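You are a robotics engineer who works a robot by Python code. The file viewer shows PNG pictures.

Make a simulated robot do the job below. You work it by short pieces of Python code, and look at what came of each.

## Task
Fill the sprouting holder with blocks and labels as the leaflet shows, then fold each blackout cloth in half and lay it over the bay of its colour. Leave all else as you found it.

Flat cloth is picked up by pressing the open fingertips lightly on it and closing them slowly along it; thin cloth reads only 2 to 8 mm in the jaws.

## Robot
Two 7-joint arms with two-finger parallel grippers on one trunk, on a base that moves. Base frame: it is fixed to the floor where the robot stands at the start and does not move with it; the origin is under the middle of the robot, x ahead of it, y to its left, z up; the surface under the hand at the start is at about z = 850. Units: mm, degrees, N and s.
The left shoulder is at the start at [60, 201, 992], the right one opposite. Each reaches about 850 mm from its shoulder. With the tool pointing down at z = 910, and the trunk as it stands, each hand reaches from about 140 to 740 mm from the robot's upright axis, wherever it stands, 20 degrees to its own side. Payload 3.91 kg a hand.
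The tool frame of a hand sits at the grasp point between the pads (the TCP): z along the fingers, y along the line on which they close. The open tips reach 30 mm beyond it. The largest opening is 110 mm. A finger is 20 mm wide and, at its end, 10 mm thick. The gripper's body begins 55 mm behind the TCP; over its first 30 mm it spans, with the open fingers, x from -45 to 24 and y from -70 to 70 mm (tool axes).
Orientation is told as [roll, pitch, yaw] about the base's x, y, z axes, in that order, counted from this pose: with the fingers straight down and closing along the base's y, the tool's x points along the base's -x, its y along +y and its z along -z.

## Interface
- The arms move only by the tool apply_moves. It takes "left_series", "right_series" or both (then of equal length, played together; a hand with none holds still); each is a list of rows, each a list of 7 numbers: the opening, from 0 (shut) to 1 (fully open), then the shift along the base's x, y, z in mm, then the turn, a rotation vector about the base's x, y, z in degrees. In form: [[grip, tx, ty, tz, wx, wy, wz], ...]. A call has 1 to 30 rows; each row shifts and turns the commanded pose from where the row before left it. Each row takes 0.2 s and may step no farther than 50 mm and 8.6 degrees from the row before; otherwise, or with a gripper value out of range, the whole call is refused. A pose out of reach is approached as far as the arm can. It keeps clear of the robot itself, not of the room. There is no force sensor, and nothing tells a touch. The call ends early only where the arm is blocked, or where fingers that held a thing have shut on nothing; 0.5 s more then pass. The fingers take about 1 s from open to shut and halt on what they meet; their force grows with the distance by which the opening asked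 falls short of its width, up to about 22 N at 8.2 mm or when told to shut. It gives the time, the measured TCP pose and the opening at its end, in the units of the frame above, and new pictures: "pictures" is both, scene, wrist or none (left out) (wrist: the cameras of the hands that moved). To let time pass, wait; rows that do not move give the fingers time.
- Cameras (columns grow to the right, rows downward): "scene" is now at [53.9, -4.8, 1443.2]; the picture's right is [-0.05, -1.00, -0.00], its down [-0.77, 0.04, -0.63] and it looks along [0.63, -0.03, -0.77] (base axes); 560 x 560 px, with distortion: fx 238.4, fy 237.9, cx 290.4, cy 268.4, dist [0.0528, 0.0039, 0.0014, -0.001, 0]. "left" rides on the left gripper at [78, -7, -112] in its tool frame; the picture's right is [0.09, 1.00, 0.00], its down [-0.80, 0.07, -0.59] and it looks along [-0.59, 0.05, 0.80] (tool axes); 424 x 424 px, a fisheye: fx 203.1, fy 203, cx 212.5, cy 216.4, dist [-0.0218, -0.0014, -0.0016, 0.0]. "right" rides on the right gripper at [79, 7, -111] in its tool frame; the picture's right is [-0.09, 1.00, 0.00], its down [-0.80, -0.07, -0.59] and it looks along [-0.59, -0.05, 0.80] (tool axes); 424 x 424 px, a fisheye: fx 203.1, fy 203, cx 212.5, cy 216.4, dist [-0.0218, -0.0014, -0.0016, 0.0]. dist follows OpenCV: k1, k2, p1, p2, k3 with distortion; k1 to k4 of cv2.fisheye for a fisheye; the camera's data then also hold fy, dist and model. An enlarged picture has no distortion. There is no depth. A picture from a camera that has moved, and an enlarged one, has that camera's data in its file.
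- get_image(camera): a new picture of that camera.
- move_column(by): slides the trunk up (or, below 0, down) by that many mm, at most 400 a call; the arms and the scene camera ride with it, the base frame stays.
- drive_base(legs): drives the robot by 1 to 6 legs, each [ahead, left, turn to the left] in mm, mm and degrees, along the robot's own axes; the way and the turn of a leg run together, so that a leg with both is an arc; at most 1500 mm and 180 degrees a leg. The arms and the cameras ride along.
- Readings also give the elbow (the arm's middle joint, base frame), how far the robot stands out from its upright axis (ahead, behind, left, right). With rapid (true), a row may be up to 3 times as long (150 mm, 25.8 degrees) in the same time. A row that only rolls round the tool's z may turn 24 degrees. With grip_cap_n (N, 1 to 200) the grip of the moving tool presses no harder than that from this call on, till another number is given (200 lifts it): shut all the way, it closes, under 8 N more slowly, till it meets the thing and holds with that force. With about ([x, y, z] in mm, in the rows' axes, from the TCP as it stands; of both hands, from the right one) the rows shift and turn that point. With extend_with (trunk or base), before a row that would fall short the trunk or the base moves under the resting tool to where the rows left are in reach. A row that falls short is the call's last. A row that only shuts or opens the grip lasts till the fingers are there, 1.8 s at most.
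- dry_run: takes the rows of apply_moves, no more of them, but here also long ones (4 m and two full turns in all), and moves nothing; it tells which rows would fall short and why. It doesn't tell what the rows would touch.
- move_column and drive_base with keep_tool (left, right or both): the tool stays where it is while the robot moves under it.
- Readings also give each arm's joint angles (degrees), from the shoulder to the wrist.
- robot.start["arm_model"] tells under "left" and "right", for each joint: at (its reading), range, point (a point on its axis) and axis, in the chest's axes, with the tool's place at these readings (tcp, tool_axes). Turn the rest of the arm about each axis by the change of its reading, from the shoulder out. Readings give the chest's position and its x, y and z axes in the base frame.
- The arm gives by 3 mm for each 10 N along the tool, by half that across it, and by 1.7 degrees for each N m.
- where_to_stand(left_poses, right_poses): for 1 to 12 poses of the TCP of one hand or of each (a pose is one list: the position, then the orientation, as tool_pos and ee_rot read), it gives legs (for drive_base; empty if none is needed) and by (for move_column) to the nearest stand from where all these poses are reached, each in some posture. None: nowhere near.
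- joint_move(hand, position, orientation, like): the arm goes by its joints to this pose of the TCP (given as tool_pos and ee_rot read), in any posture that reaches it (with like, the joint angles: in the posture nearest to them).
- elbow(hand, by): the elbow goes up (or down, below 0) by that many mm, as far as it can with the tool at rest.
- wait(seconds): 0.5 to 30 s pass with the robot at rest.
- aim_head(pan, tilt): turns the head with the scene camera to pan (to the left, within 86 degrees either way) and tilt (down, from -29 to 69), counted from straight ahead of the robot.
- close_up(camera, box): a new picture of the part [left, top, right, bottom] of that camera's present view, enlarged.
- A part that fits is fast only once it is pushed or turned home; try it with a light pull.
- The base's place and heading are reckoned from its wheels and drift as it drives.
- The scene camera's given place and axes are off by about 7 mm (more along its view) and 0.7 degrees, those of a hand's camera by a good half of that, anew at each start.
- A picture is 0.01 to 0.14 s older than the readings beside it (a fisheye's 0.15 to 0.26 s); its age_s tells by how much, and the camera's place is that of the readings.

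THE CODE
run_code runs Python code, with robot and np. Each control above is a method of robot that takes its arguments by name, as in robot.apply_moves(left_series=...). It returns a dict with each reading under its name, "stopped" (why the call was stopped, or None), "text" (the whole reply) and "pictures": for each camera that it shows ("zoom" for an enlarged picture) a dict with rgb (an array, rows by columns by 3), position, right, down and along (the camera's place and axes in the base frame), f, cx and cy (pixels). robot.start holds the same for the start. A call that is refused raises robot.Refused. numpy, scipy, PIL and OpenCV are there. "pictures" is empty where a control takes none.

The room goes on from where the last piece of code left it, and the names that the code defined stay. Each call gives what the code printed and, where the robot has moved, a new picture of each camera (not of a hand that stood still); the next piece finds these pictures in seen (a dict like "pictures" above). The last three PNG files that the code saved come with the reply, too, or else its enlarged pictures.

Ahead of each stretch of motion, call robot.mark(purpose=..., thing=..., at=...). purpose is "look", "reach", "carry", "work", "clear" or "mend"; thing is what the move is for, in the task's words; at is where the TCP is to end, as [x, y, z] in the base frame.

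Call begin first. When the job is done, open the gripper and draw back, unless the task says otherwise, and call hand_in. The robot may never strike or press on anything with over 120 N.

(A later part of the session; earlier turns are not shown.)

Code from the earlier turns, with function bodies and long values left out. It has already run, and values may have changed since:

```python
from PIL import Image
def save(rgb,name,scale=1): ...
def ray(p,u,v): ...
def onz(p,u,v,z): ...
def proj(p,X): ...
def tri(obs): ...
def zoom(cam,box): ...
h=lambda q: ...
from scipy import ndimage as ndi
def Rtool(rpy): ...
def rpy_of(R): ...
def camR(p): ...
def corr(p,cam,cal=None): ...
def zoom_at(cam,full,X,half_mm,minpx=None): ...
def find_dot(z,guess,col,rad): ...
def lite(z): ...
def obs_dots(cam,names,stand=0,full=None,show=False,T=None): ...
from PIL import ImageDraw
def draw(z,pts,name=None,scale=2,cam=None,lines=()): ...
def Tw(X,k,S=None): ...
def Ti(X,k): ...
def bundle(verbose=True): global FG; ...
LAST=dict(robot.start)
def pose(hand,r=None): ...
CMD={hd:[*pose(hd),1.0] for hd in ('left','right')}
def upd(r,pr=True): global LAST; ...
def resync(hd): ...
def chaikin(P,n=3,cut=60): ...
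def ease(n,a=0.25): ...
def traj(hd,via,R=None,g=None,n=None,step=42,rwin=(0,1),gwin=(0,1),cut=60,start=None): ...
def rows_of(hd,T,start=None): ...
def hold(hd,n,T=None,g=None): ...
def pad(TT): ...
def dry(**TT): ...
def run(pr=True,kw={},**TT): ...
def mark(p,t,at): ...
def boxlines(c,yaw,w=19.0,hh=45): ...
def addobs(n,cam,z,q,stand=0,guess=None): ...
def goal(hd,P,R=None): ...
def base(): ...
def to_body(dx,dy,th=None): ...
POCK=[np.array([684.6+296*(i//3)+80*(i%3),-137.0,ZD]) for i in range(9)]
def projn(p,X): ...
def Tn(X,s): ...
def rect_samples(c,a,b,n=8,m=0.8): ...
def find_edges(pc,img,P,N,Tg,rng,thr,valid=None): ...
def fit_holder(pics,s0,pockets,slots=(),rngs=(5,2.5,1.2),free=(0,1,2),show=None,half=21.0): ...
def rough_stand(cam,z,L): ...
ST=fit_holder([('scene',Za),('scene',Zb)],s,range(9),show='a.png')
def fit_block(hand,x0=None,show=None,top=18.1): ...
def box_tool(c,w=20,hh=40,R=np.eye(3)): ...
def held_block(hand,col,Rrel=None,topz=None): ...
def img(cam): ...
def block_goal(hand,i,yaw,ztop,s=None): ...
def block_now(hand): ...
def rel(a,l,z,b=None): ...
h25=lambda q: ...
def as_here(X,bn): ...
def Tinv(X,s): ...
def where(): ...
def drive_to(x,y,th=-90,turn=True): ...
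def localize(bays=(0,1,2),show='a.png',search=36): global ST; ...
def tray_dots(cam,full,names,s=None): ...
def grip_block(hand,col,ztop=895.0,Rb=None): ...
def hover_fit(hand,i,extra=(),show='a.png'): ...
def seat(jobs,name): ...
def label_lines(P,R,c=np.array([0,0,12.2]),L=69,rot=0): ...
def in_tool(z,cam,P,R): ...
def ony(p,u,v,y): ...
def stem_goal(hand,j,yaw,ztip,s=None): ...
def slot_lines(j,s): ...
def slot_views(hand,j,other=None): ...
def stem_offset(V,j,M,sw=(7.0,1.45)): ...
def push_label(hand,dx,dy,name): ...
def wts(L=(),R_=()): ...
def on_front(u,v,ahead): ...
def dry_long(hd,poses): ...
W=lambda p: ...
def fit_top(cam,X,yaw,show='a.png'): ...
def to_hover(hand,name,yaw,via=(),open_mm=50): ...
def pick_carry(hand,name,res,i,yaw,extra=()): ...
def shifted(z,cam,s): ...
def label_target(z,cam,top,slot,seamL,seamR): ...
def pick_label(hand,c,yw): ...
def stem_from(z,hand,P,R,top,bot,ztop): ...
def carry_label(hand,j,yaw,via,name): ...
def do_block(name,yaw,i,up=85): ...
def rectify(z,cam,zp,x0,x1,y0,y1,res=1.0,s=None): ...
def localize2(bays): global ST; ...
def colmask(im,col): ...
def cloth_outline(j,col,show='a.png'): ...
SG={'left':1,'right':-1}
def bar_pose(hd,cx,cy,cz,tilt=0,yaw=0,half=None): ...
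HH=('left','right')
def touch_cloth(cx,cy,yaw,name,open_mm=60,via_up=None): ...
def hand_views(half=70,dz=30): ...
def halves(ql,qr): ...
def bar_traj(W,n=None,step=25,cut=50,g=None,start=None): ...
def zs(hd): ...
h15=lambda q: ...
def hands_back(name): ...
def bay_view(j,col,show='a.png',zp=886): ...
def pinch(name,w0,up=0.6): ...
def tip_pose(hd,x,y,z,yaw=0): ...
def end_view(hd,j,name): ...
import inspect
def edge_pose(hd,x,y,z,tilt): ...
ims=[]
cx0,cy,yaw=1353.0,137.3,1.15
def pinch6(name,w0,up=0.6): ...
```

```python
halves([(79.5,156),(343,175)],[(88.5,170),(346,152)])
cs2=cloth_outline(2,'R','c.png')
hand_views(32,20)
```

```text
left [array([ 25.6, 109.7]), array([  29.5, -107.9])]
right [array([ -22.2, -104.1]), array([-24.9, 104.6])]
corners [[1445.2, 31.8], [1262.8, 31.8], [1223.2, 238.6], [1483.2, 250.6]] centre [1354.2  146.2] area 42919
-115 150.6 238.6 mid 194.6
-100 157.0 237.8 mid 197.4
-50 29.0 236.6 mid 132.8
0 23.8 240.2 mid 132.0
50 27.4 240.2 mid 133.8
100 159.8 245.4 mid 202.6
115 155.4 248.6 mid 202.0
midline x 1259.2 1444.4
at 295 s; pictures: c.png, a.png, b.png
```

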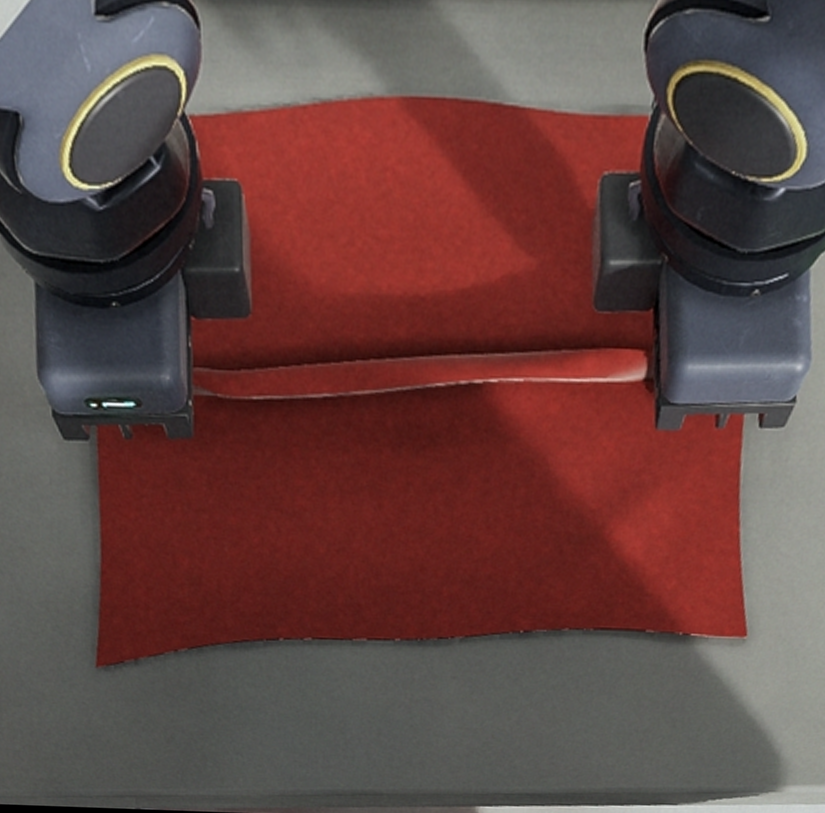

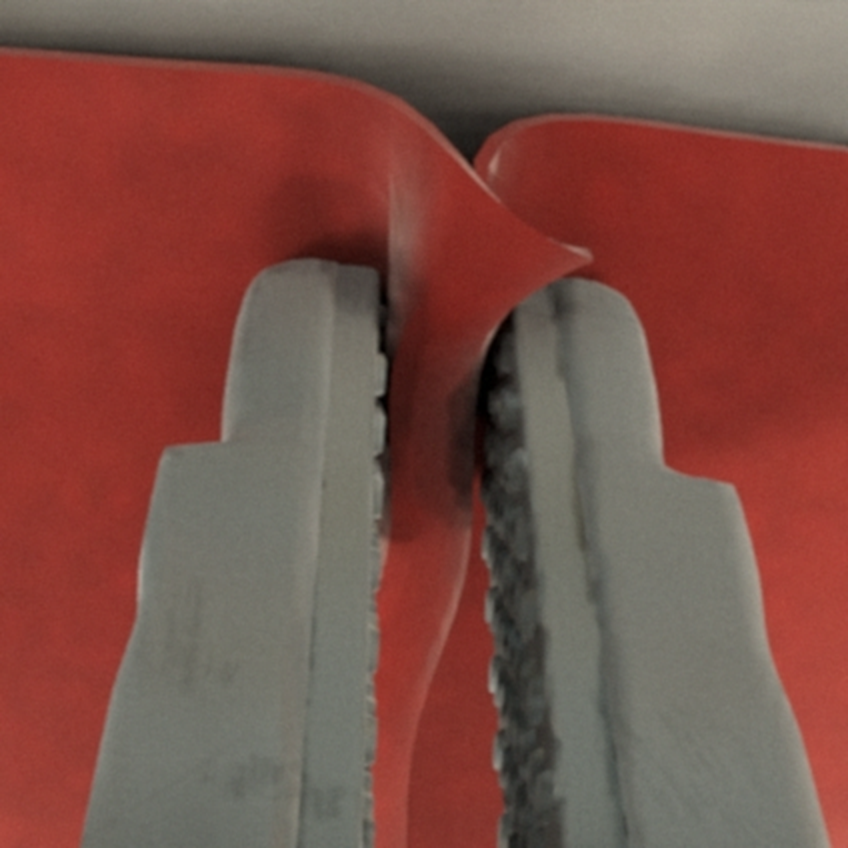

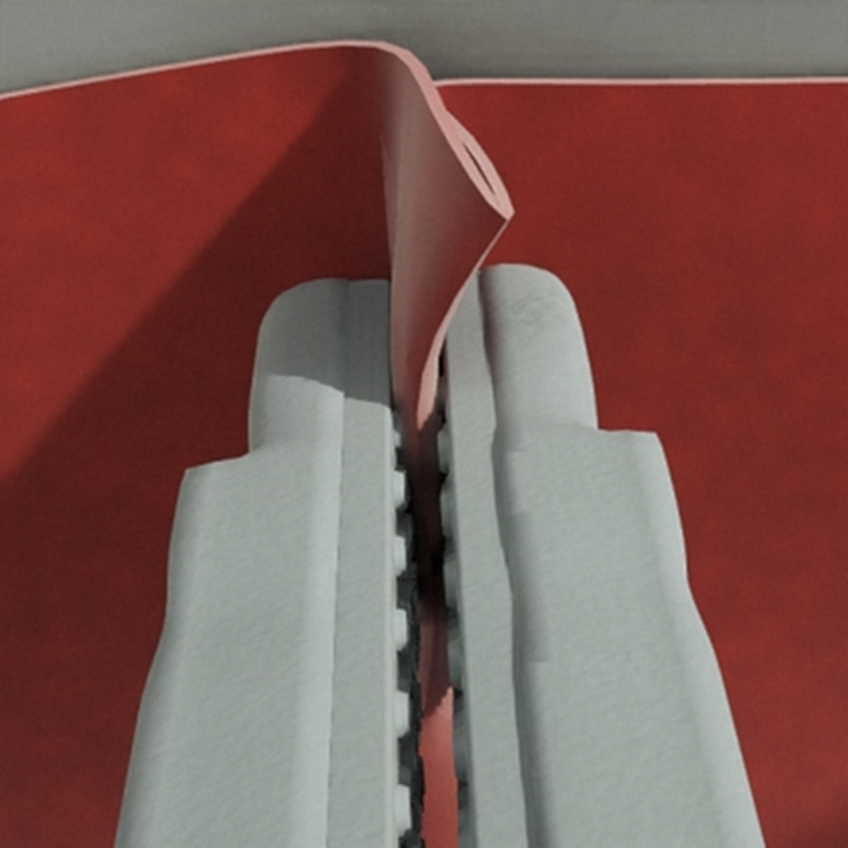

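```python
T=bar_traj([(cx0,cy,850,0,yaw),(cx0,cy,895,0,yaw)],step=14)
mark('work','red cloth',T['left'][-1][0]); run(**T)
hand_views(80,55)
```

```text
t 296.5 stopped None base [1381.3, 520.6, -89.5] chest [1385.8, 522.0, 1142.1]
  left [1489.5, 149.1, 924.7] [0.2, 0.1, -179.0] w 2.3 q [-20.1, 42.4, -4.6, 119.3, -35.7, 28.8, -40.1] elb [1602.0, 252.0, 1404.0]
  right [1279.8, 145.3, 925.0] [-0.2, 0.2, 1.0] w 2.3 q [-11.8, 41.7, 3.6, 119.4, -44.9, 32.1, -34.8] elb [1143.0, 242.0, 1395.0]
  err left [-0.5  0.2 -0.3] [-0.2 -0.1 -0.1]
  err right [-0.2  0.6 -0.7] [-0.2  0.2 -0.1]
at 296 s; pictures: scene, right, left, a.png, b.png
```

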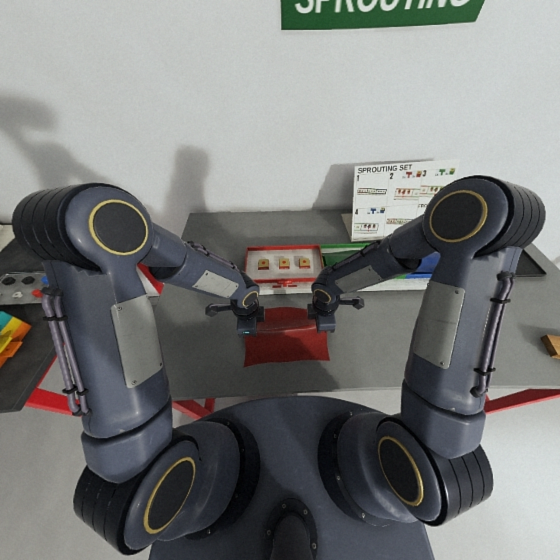

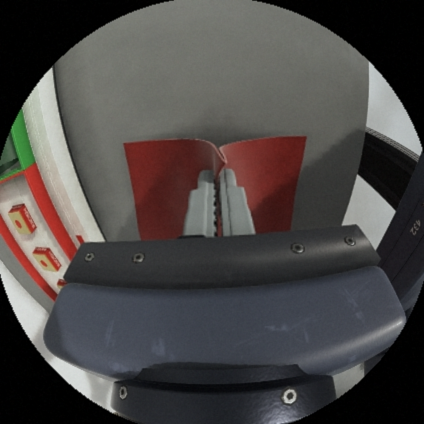

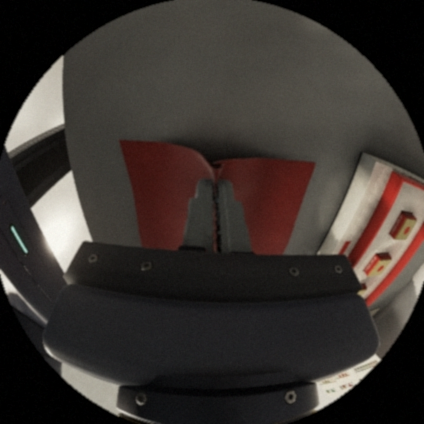

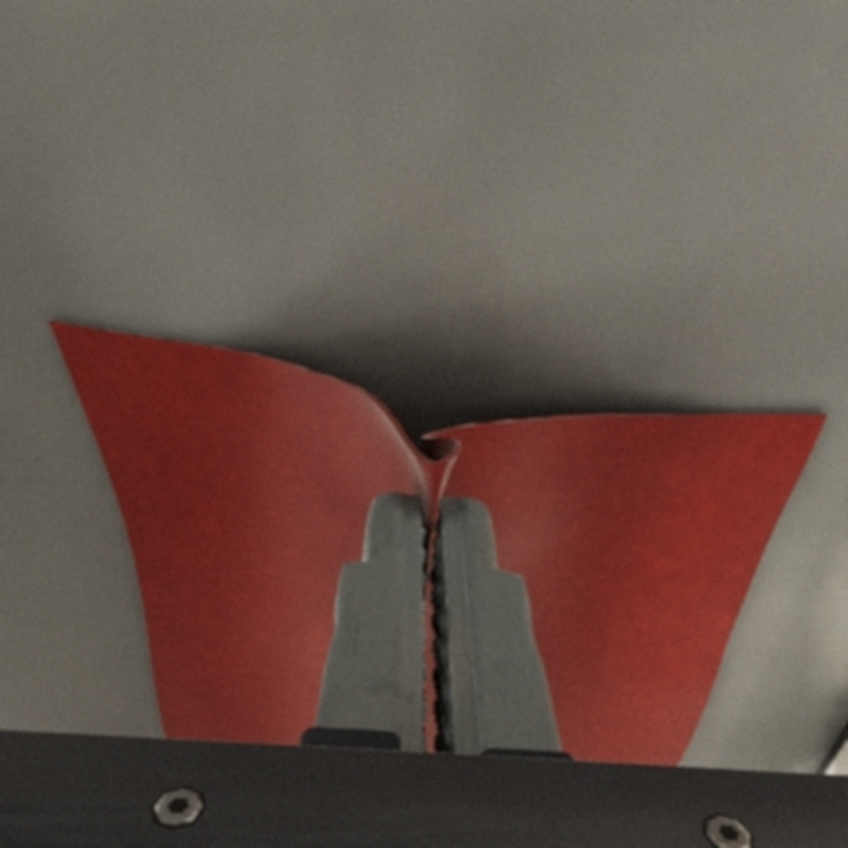

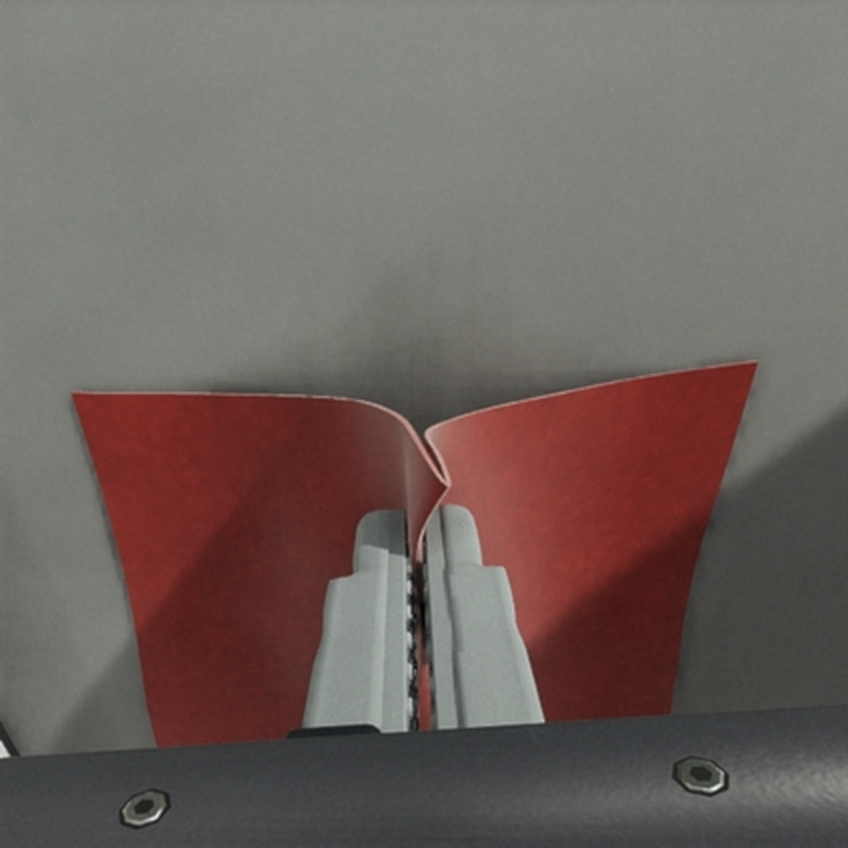

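```python
halves([(119.5,139),(316,162)],[(123,143),(307,136)])
cs2=cloth_outline(2,'R','c.png')
hand_views(32,25)
```

```text
left [array([26.4, 90.7]), array([  22.7, -103.4])]
right [array([-28.7, -87.4]), array([-24.5,  87.3])]
corners [[1488.4, 134.2], [1219.2, 129.0], [1224.4, 222.2], [1484.0, 231.8]] centre [1354.5  174. ] area 25199
-115 128.6 222.2 mid 175.4
-100 116.6 220.6 mid 168.6
-50 121.8 219.0 mid 170.4
0 126.6 222.6 mid 174.6
50 127.8 222.2 mid 175.0
100 139.8 227.4 mid 183.6
115 133.4 230.2 mid 181.8
midline x 1225.6 1483.6
at 296 s; pictures: c.png, a.png, b.png
```

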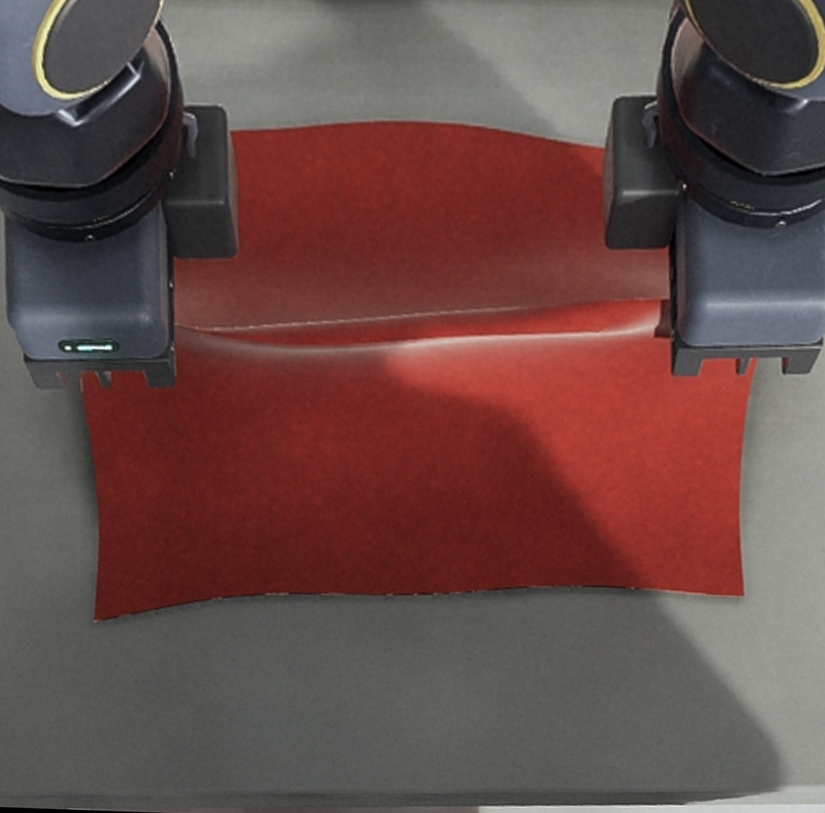

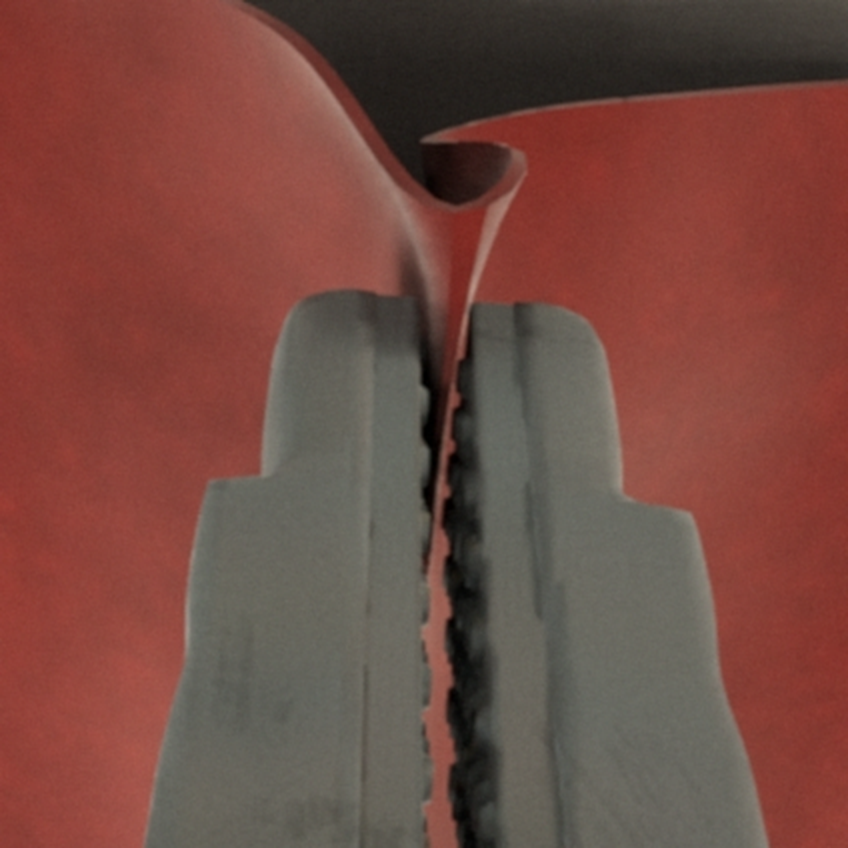

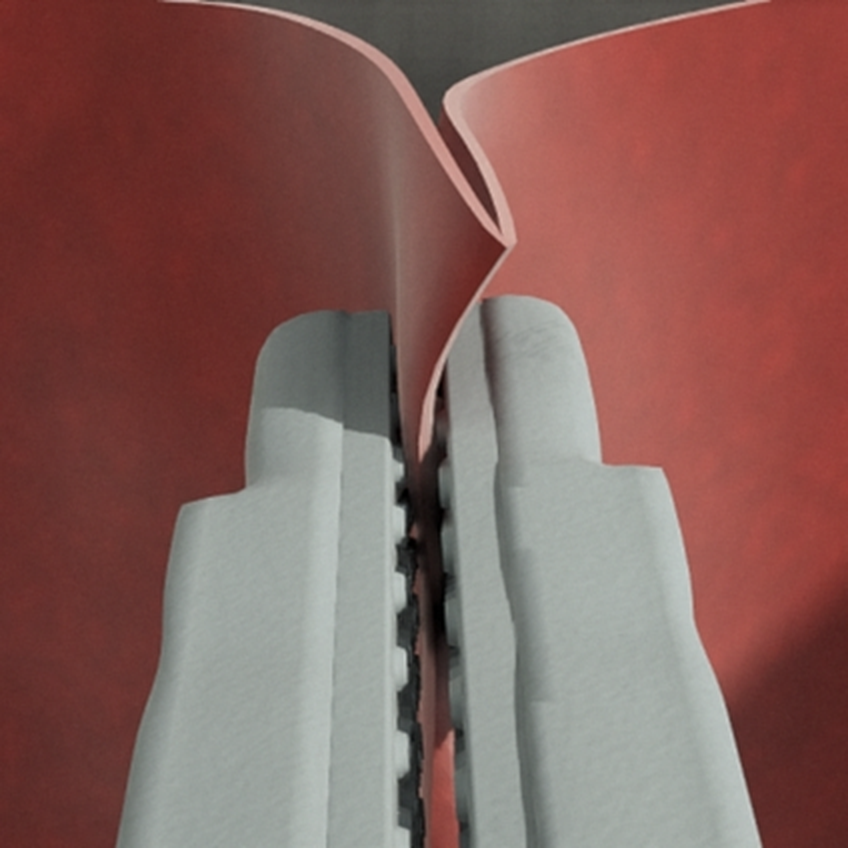

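```python
cx=POCK[7][0]
T=bar_traj([(cx0,cy,895,0,yaw),(cx0,cy,960,0,yaw),(cx,120,1010,0,0)],step=20)
mark('work','red cloth',T['left'][-1][0]); run(**T)
hand_views(90,70)
save(zoom_at('scene',img('scene'),Tn([cx,120,940],ST),170)['rgb'],'c.png',2)
```

```text
t 298.5 stopped None base [1381.3, 520.6, -89.5] chest [1385.9, 522.3, 1142.1]
  left [1493.5, 129.9, 1040.1] [0.1, 0.0, 179.8] w 2.3 q [-18.2, 27.0, 3.3, 112.5, -26.4, 51.0, -50.8] elb [1647.0, 321.0, 1442.0]
  right [1283.5, 129.8, 1040.4] [-0.1, 0.1, -0.1] w 2.3 q [-10.3, 27.2, 13.0, 112.9, -31.4, 52.9, -45.3] elb [1109.0, 310.0, 1434.0]
  err left [-0.1  0.4  0.1] [-0.1  0.  -0.1]
  err right [-0.   0.3 -0.3] [-0.1  0.1 -0. ]
at 300 s; pictures: scene, right, left, a.png, b.png, c.png
```

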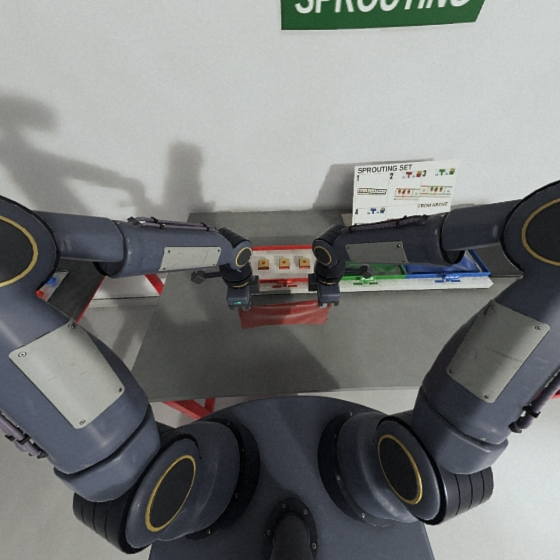

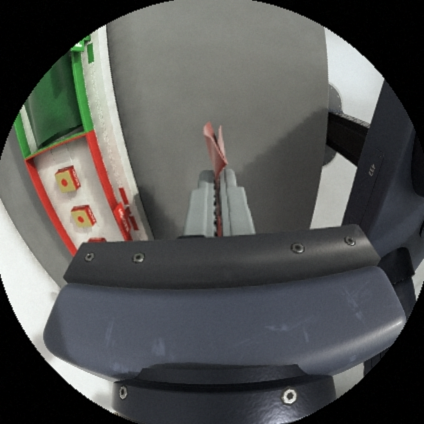

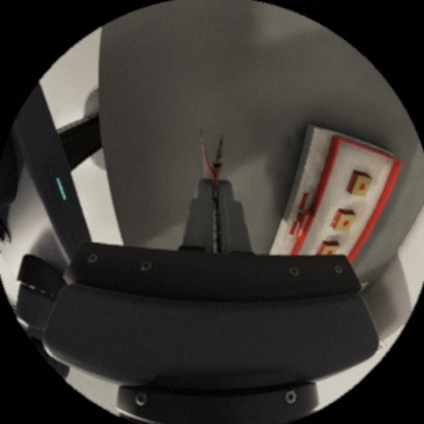

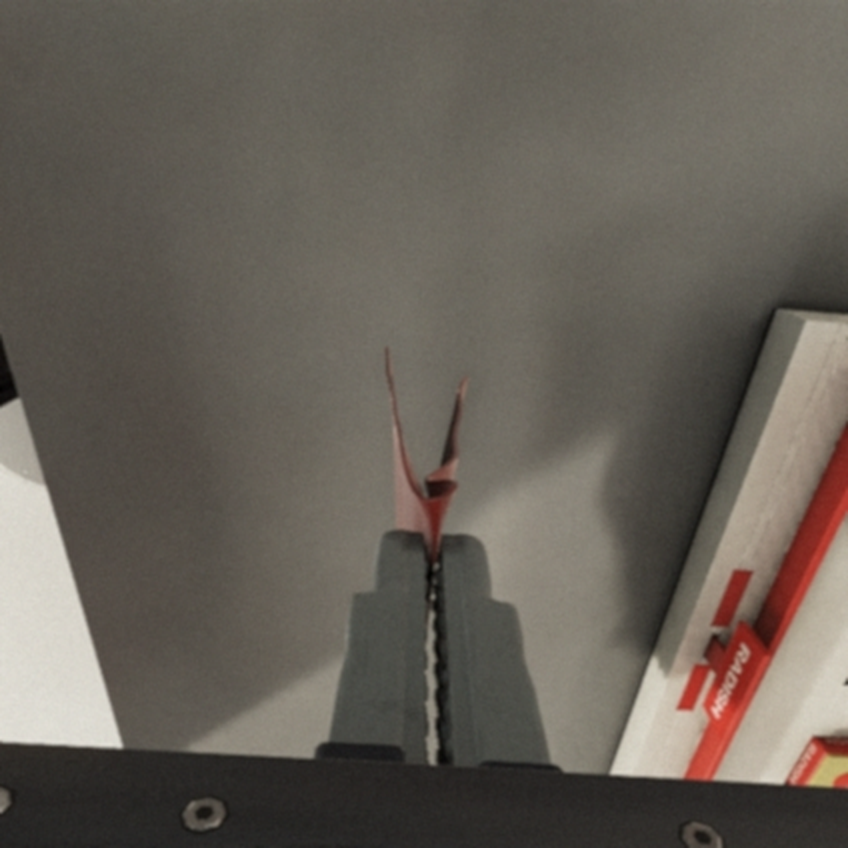

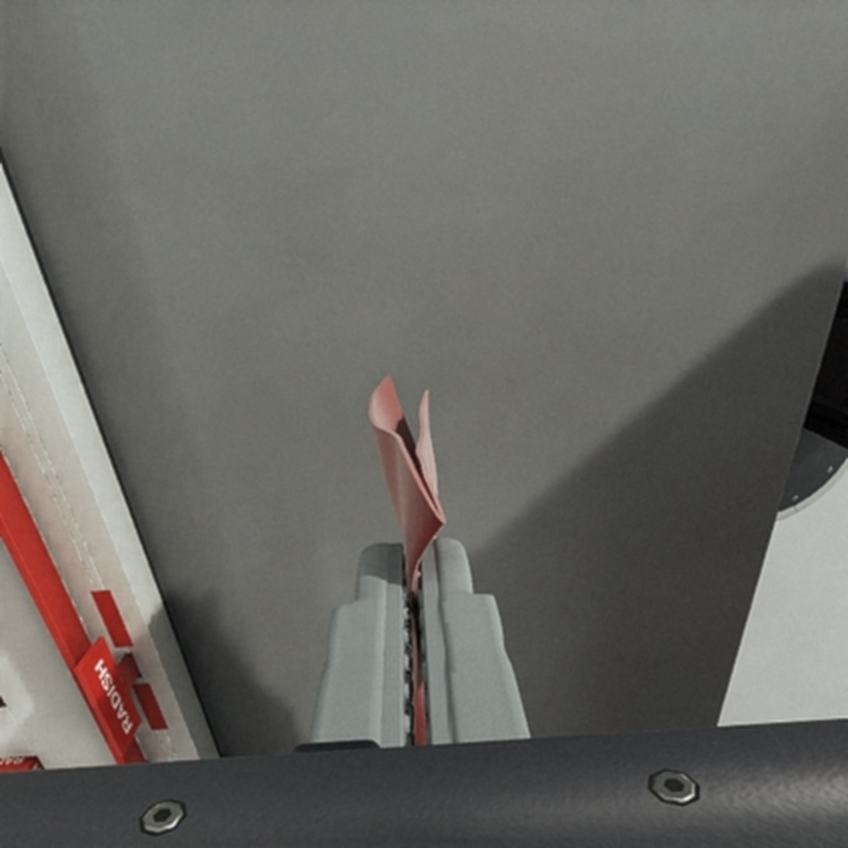

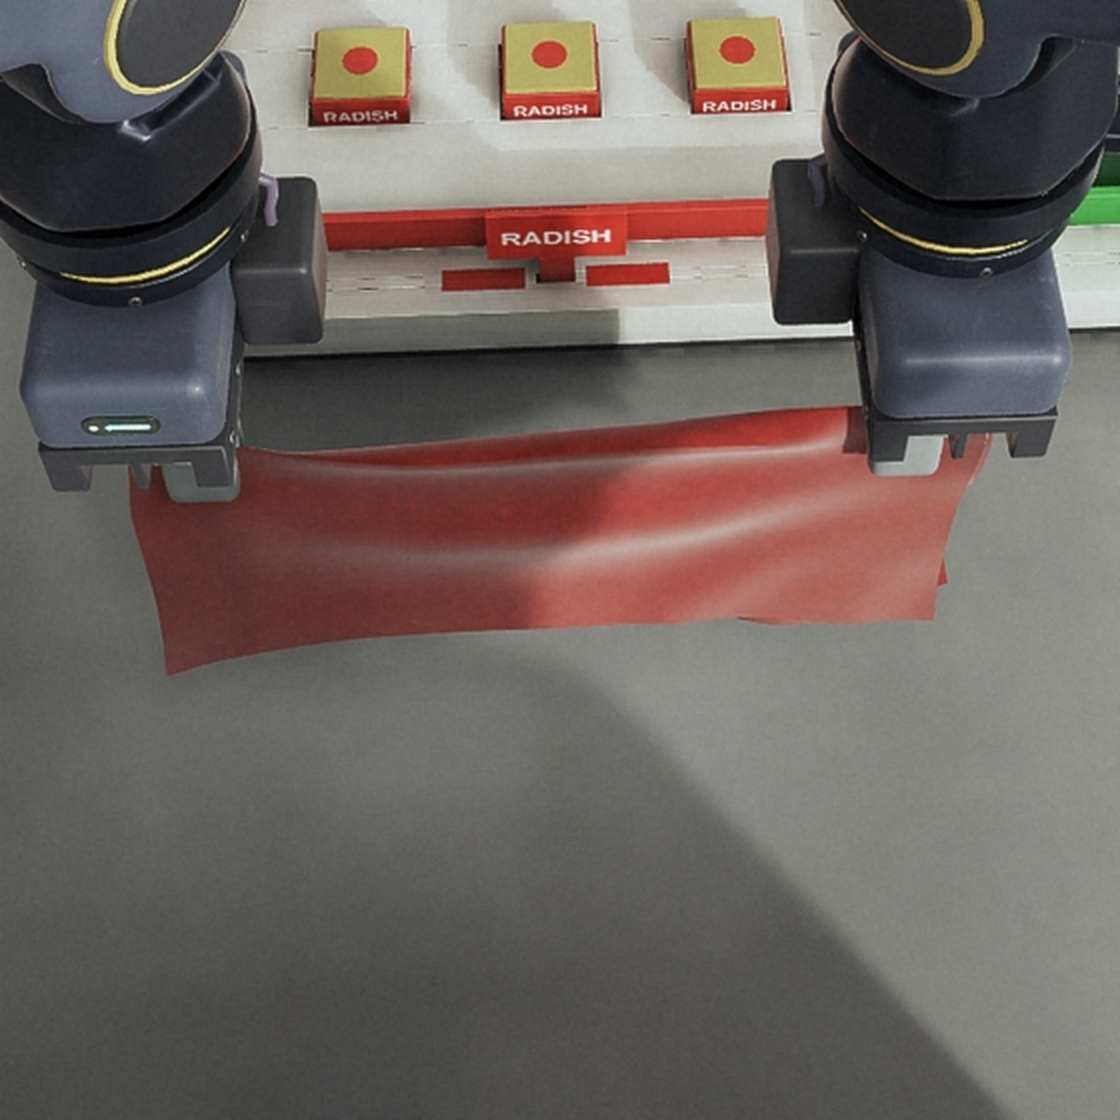

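```python
Z={}
for hd in HH:
    P,R=pose(hd); Z[hd]=corr(zoom_at(hd,img(hd),P+R@[0,0,70],90),hd)
Z['scene']=corr(zoom_at('scene',img('scene'),Tn([cx,120,940],ST),170),'scene')
def tri2(pa,qa,pb,qb):
    A=np.zeros((3,3)); b=np.zeros(3); L=[]
    for p,q in ((pa,qa),(pb,qb)):
        d=ray(p,q[0]/2-0.25,q[1]/2-0.25); d=d/np.linalg.norm(d); M=np.eye(3)-np.outer(d,d); A+=M; b+=M@np.array(p['position']); L.append((M,np.array(p['position'])))
    X=np.linalg.solve(A,b); return Tinv(X,ST).round(1),round(float(np.linalg.norm(L[0][0]@(X-L[0][1]))*2),1)
print('near left',tri2(Z['scene'],(167,675),Z['left'],(387,347)))
print('near right',tri2(Z['scene'],(934,619),Z['right'],(428,390)))
print('far right',tri2(Z['scene'],(947,583),Z['right'],(390,377)))
for zz in (900,890,880,870): print('far left if z',zz,Tinv(onz(Z['left'],233,189,zz),ST).round(1))
```

```text
near left (array([1489.5,  135.8,  900.2]), 1.7)
near right (array([1229.9,  127.8,  905.6]), 0.1)
far right (array([1224. ,  114.8,  906.4]), 0.8)
far left if z 900 [1480.5  105.9  900. ]
far left if z 890 [1478.2  105.   890. ]
far left if z 880 [1475.9  104.1  880. ]
far left if z 870 [1473.6  103.2  870. ]
at 300 s; pictures: 774_zoom.png, 776_zoom.png, 778_zoom.png
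```

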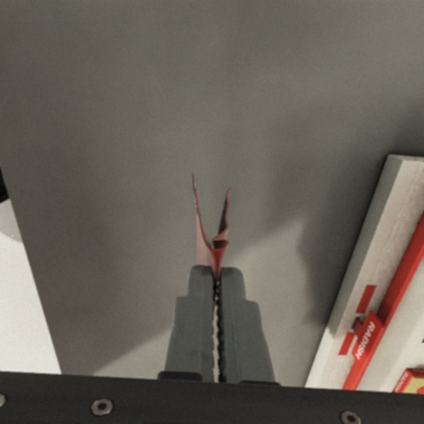

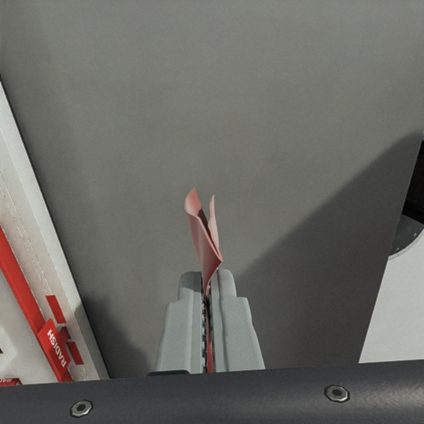

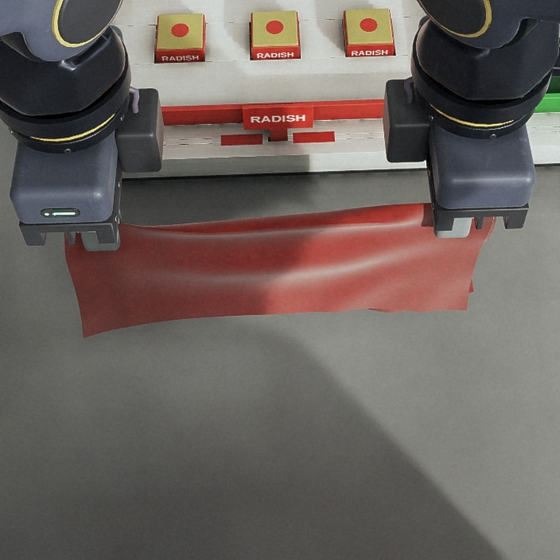

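```python
W1=[(cx,120,1010,0,0),(cx,50,1080,0,0),(cx,-150,1080,10,0),(cx,-243,1040,22,0),(cx,-244,990,22,0)]
W2=[(cx,-244,990,22,0),(cx,-194,975,24,0),(cx,-136,934,30,0),(cx,-94,909,35,0)]
T1=bar_traj(W1,step=28,cut=35); T2=bar_traj(W2,step=15,cut=14)
print(len(T1['left']),len(T2['left']))
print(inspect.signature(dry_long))
dry(**T1)
Tall={hd:T1[hd][1::2]+T2[hd] for hd in HH}; print(len(Tall['left']))
dry(**Tall)
```

```text
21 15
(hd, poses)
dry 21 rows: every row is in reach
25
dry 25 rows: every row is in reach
at 300 s; pictures: scene
```

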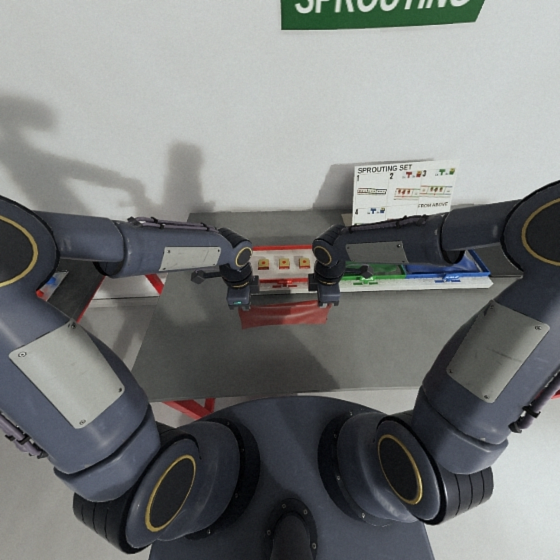

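```python
mark('carry','red cloth',T2['left'][-1][0]); run(**T1)
hand_views(90,80)
save(zoom_at('scene',img('scene'),Tn([cx,-220,930],ST),170)['rgb'],'c.png',2)
```

```text
t 304.7 stopped None base [1381.3, 520.6, -89.5] chest [1385.8, 520.4, 1142.1]
  left [1493.0, -224.6, 1017.3] [22.0, 0.1, 179.7] w 2.3 q [-10.2, 70.8, 2.4, 34.5, -29.1, 58.3, -72.2] elb [1576.0, 152.0, 1266.0]
  right [1282.8, -224.0, 1017.6] [-22.0, 0.0, 0.1] w 2.3 q [-7.6, 69.7, 9.1, 36.5, -36.7, 58.7, -69.0] elb [1187.0, 148.0, 1267.0]
  err left [ 0.  -1.3 -0.5] [-0.  -0.1 -0.2]
  err right [-0.1 -0.7 -0.9] [ 0.  -0.   0.2]
at 305 s; pictures: scene, right, left, a.png, b.png, c.png
```

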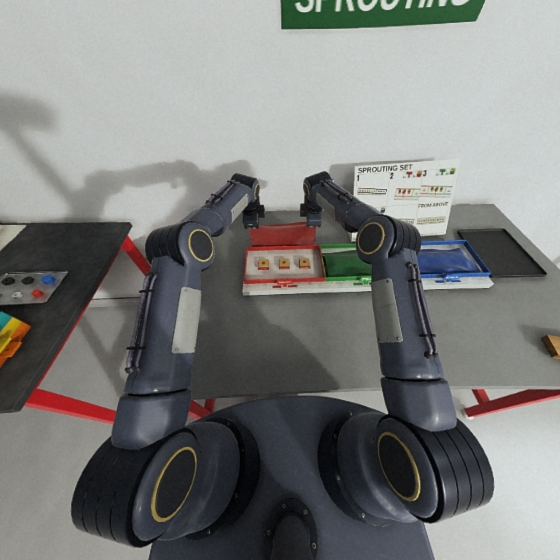

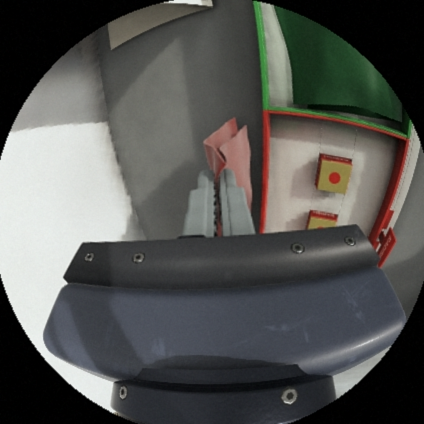

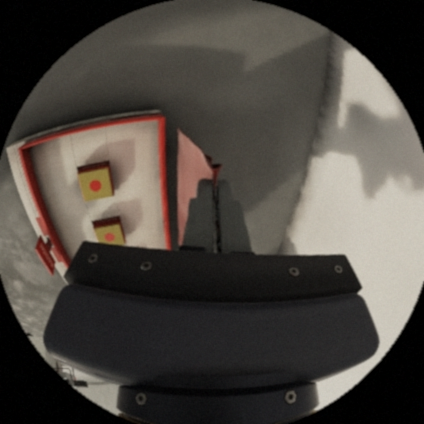

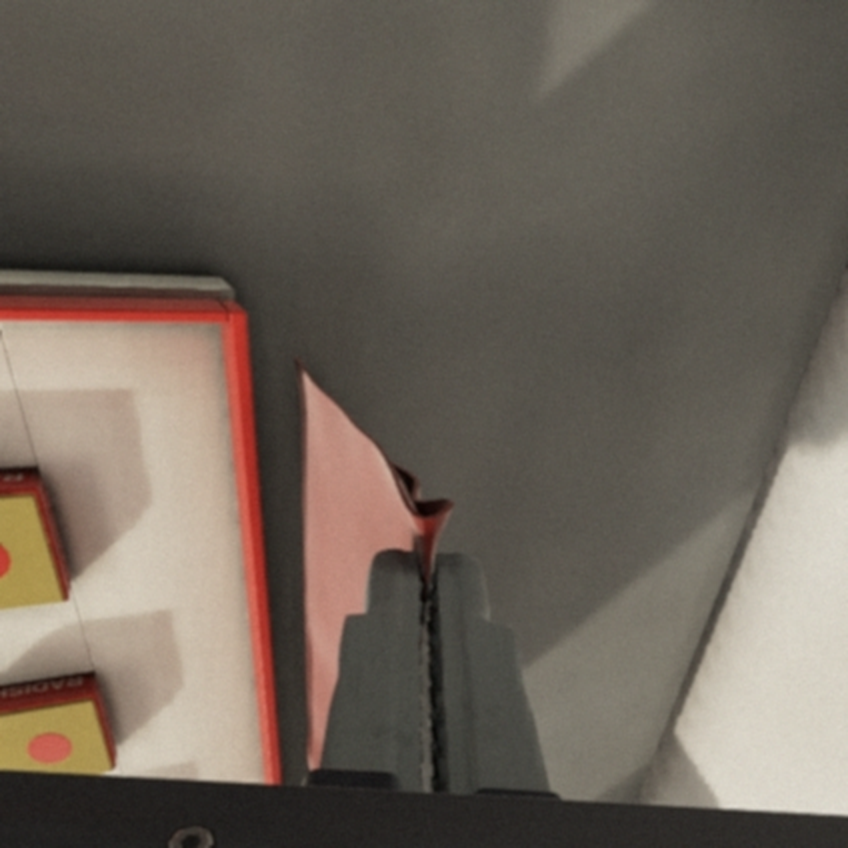

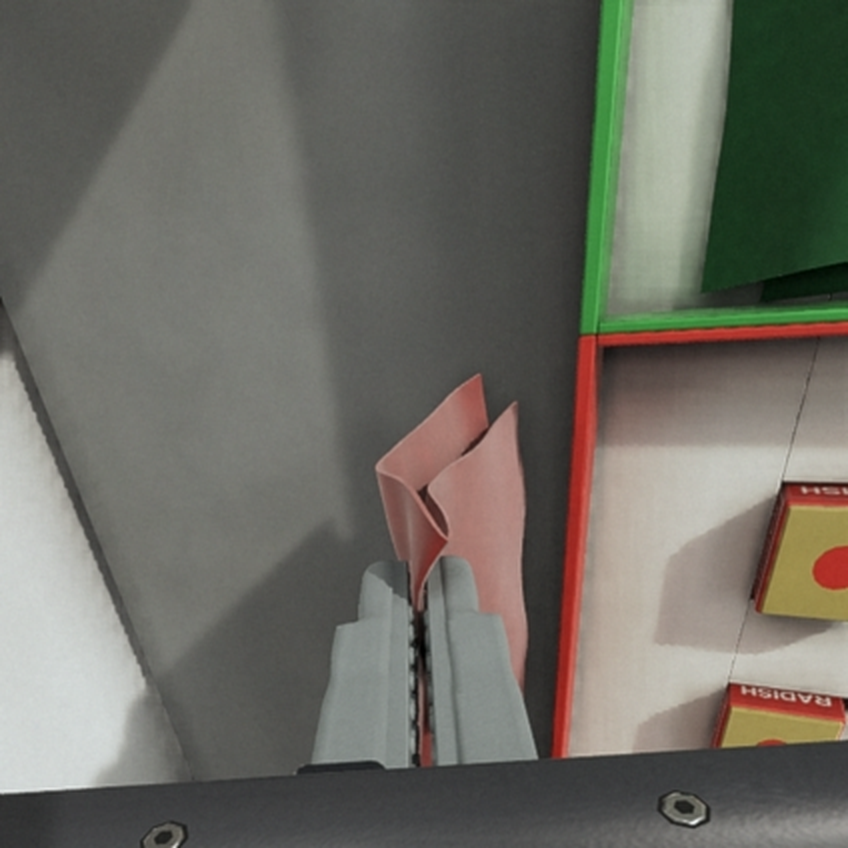

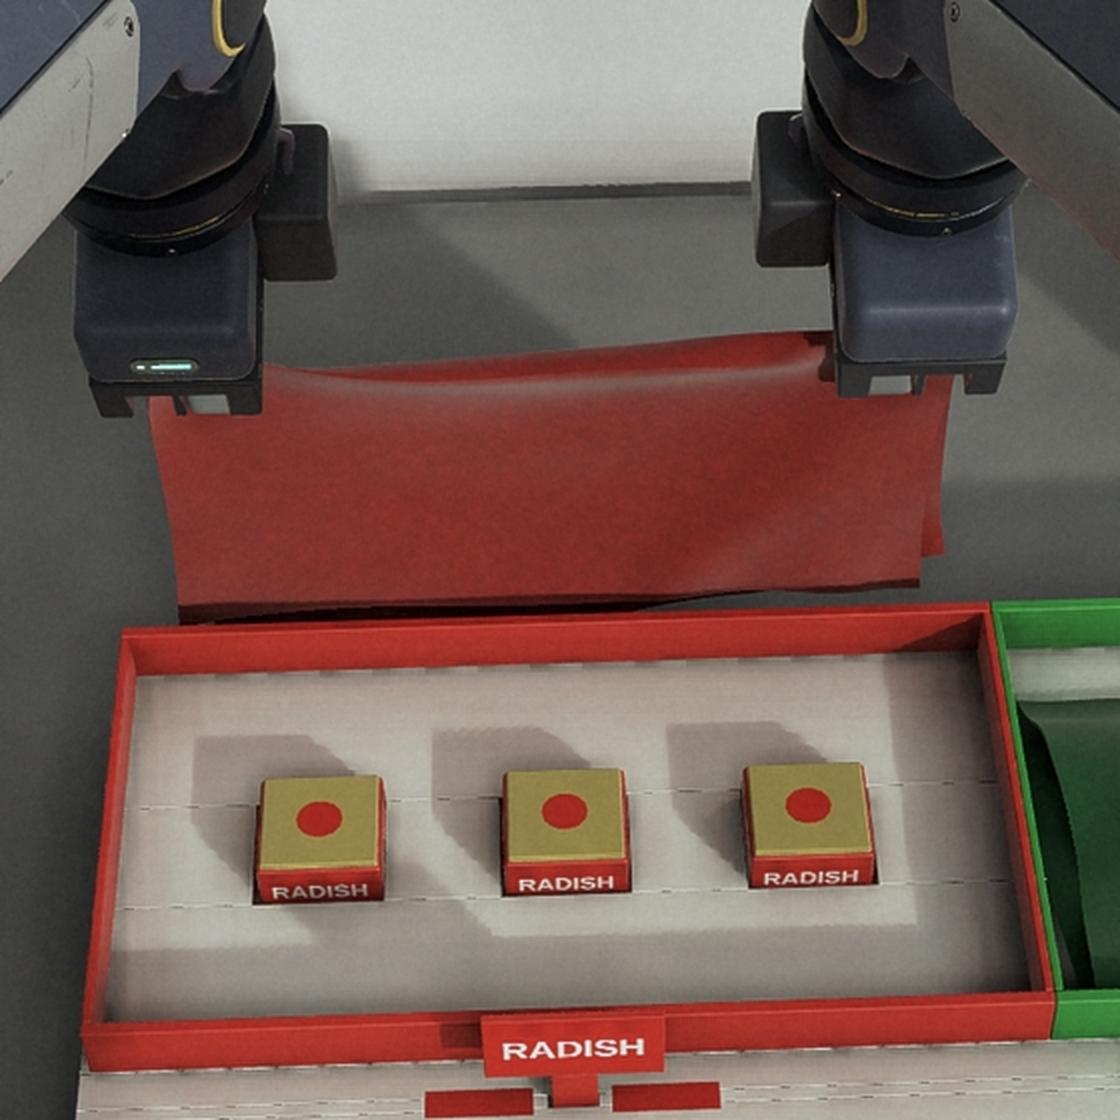

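```python
mark('carry','red cloth',T2['left'][-1][0]); run(**T2)
hand_views(100,70)
z=bay_view(2,'R','c.png')
```

```text
t 308.4 stopped None base [1381.3, 520.6, -89.5] chest [1385.9, 521.5, 1142.1]
  left [1493.5, -67.6, 933.5] [34.8, 0.2, 179.8] w 2.7 q [-35.7, 59.7, -35.0, 98.1, -40.5, -1.1, -32.6] elb [1488.0, 228.0, 1361.0]
  right [1283.5, -67.8, 933.6] [-34.9, 0.3, -0.2] w 2.3 q [-37.1, 60.5, -37.3, 98.6, -57.2, -1.9, -13.6] elb [1297.0, 229.0, 1360.0]
  err left [ 0.2 -0.3 -0.1] [ 0.2 -0.2 -0.1]
  err right [ 0.3 -0.5 -0.7] [ 0.1  0.3 -0.1]
at 308 s; pictures: scene, right, left, a.png, b.png, c.png
```

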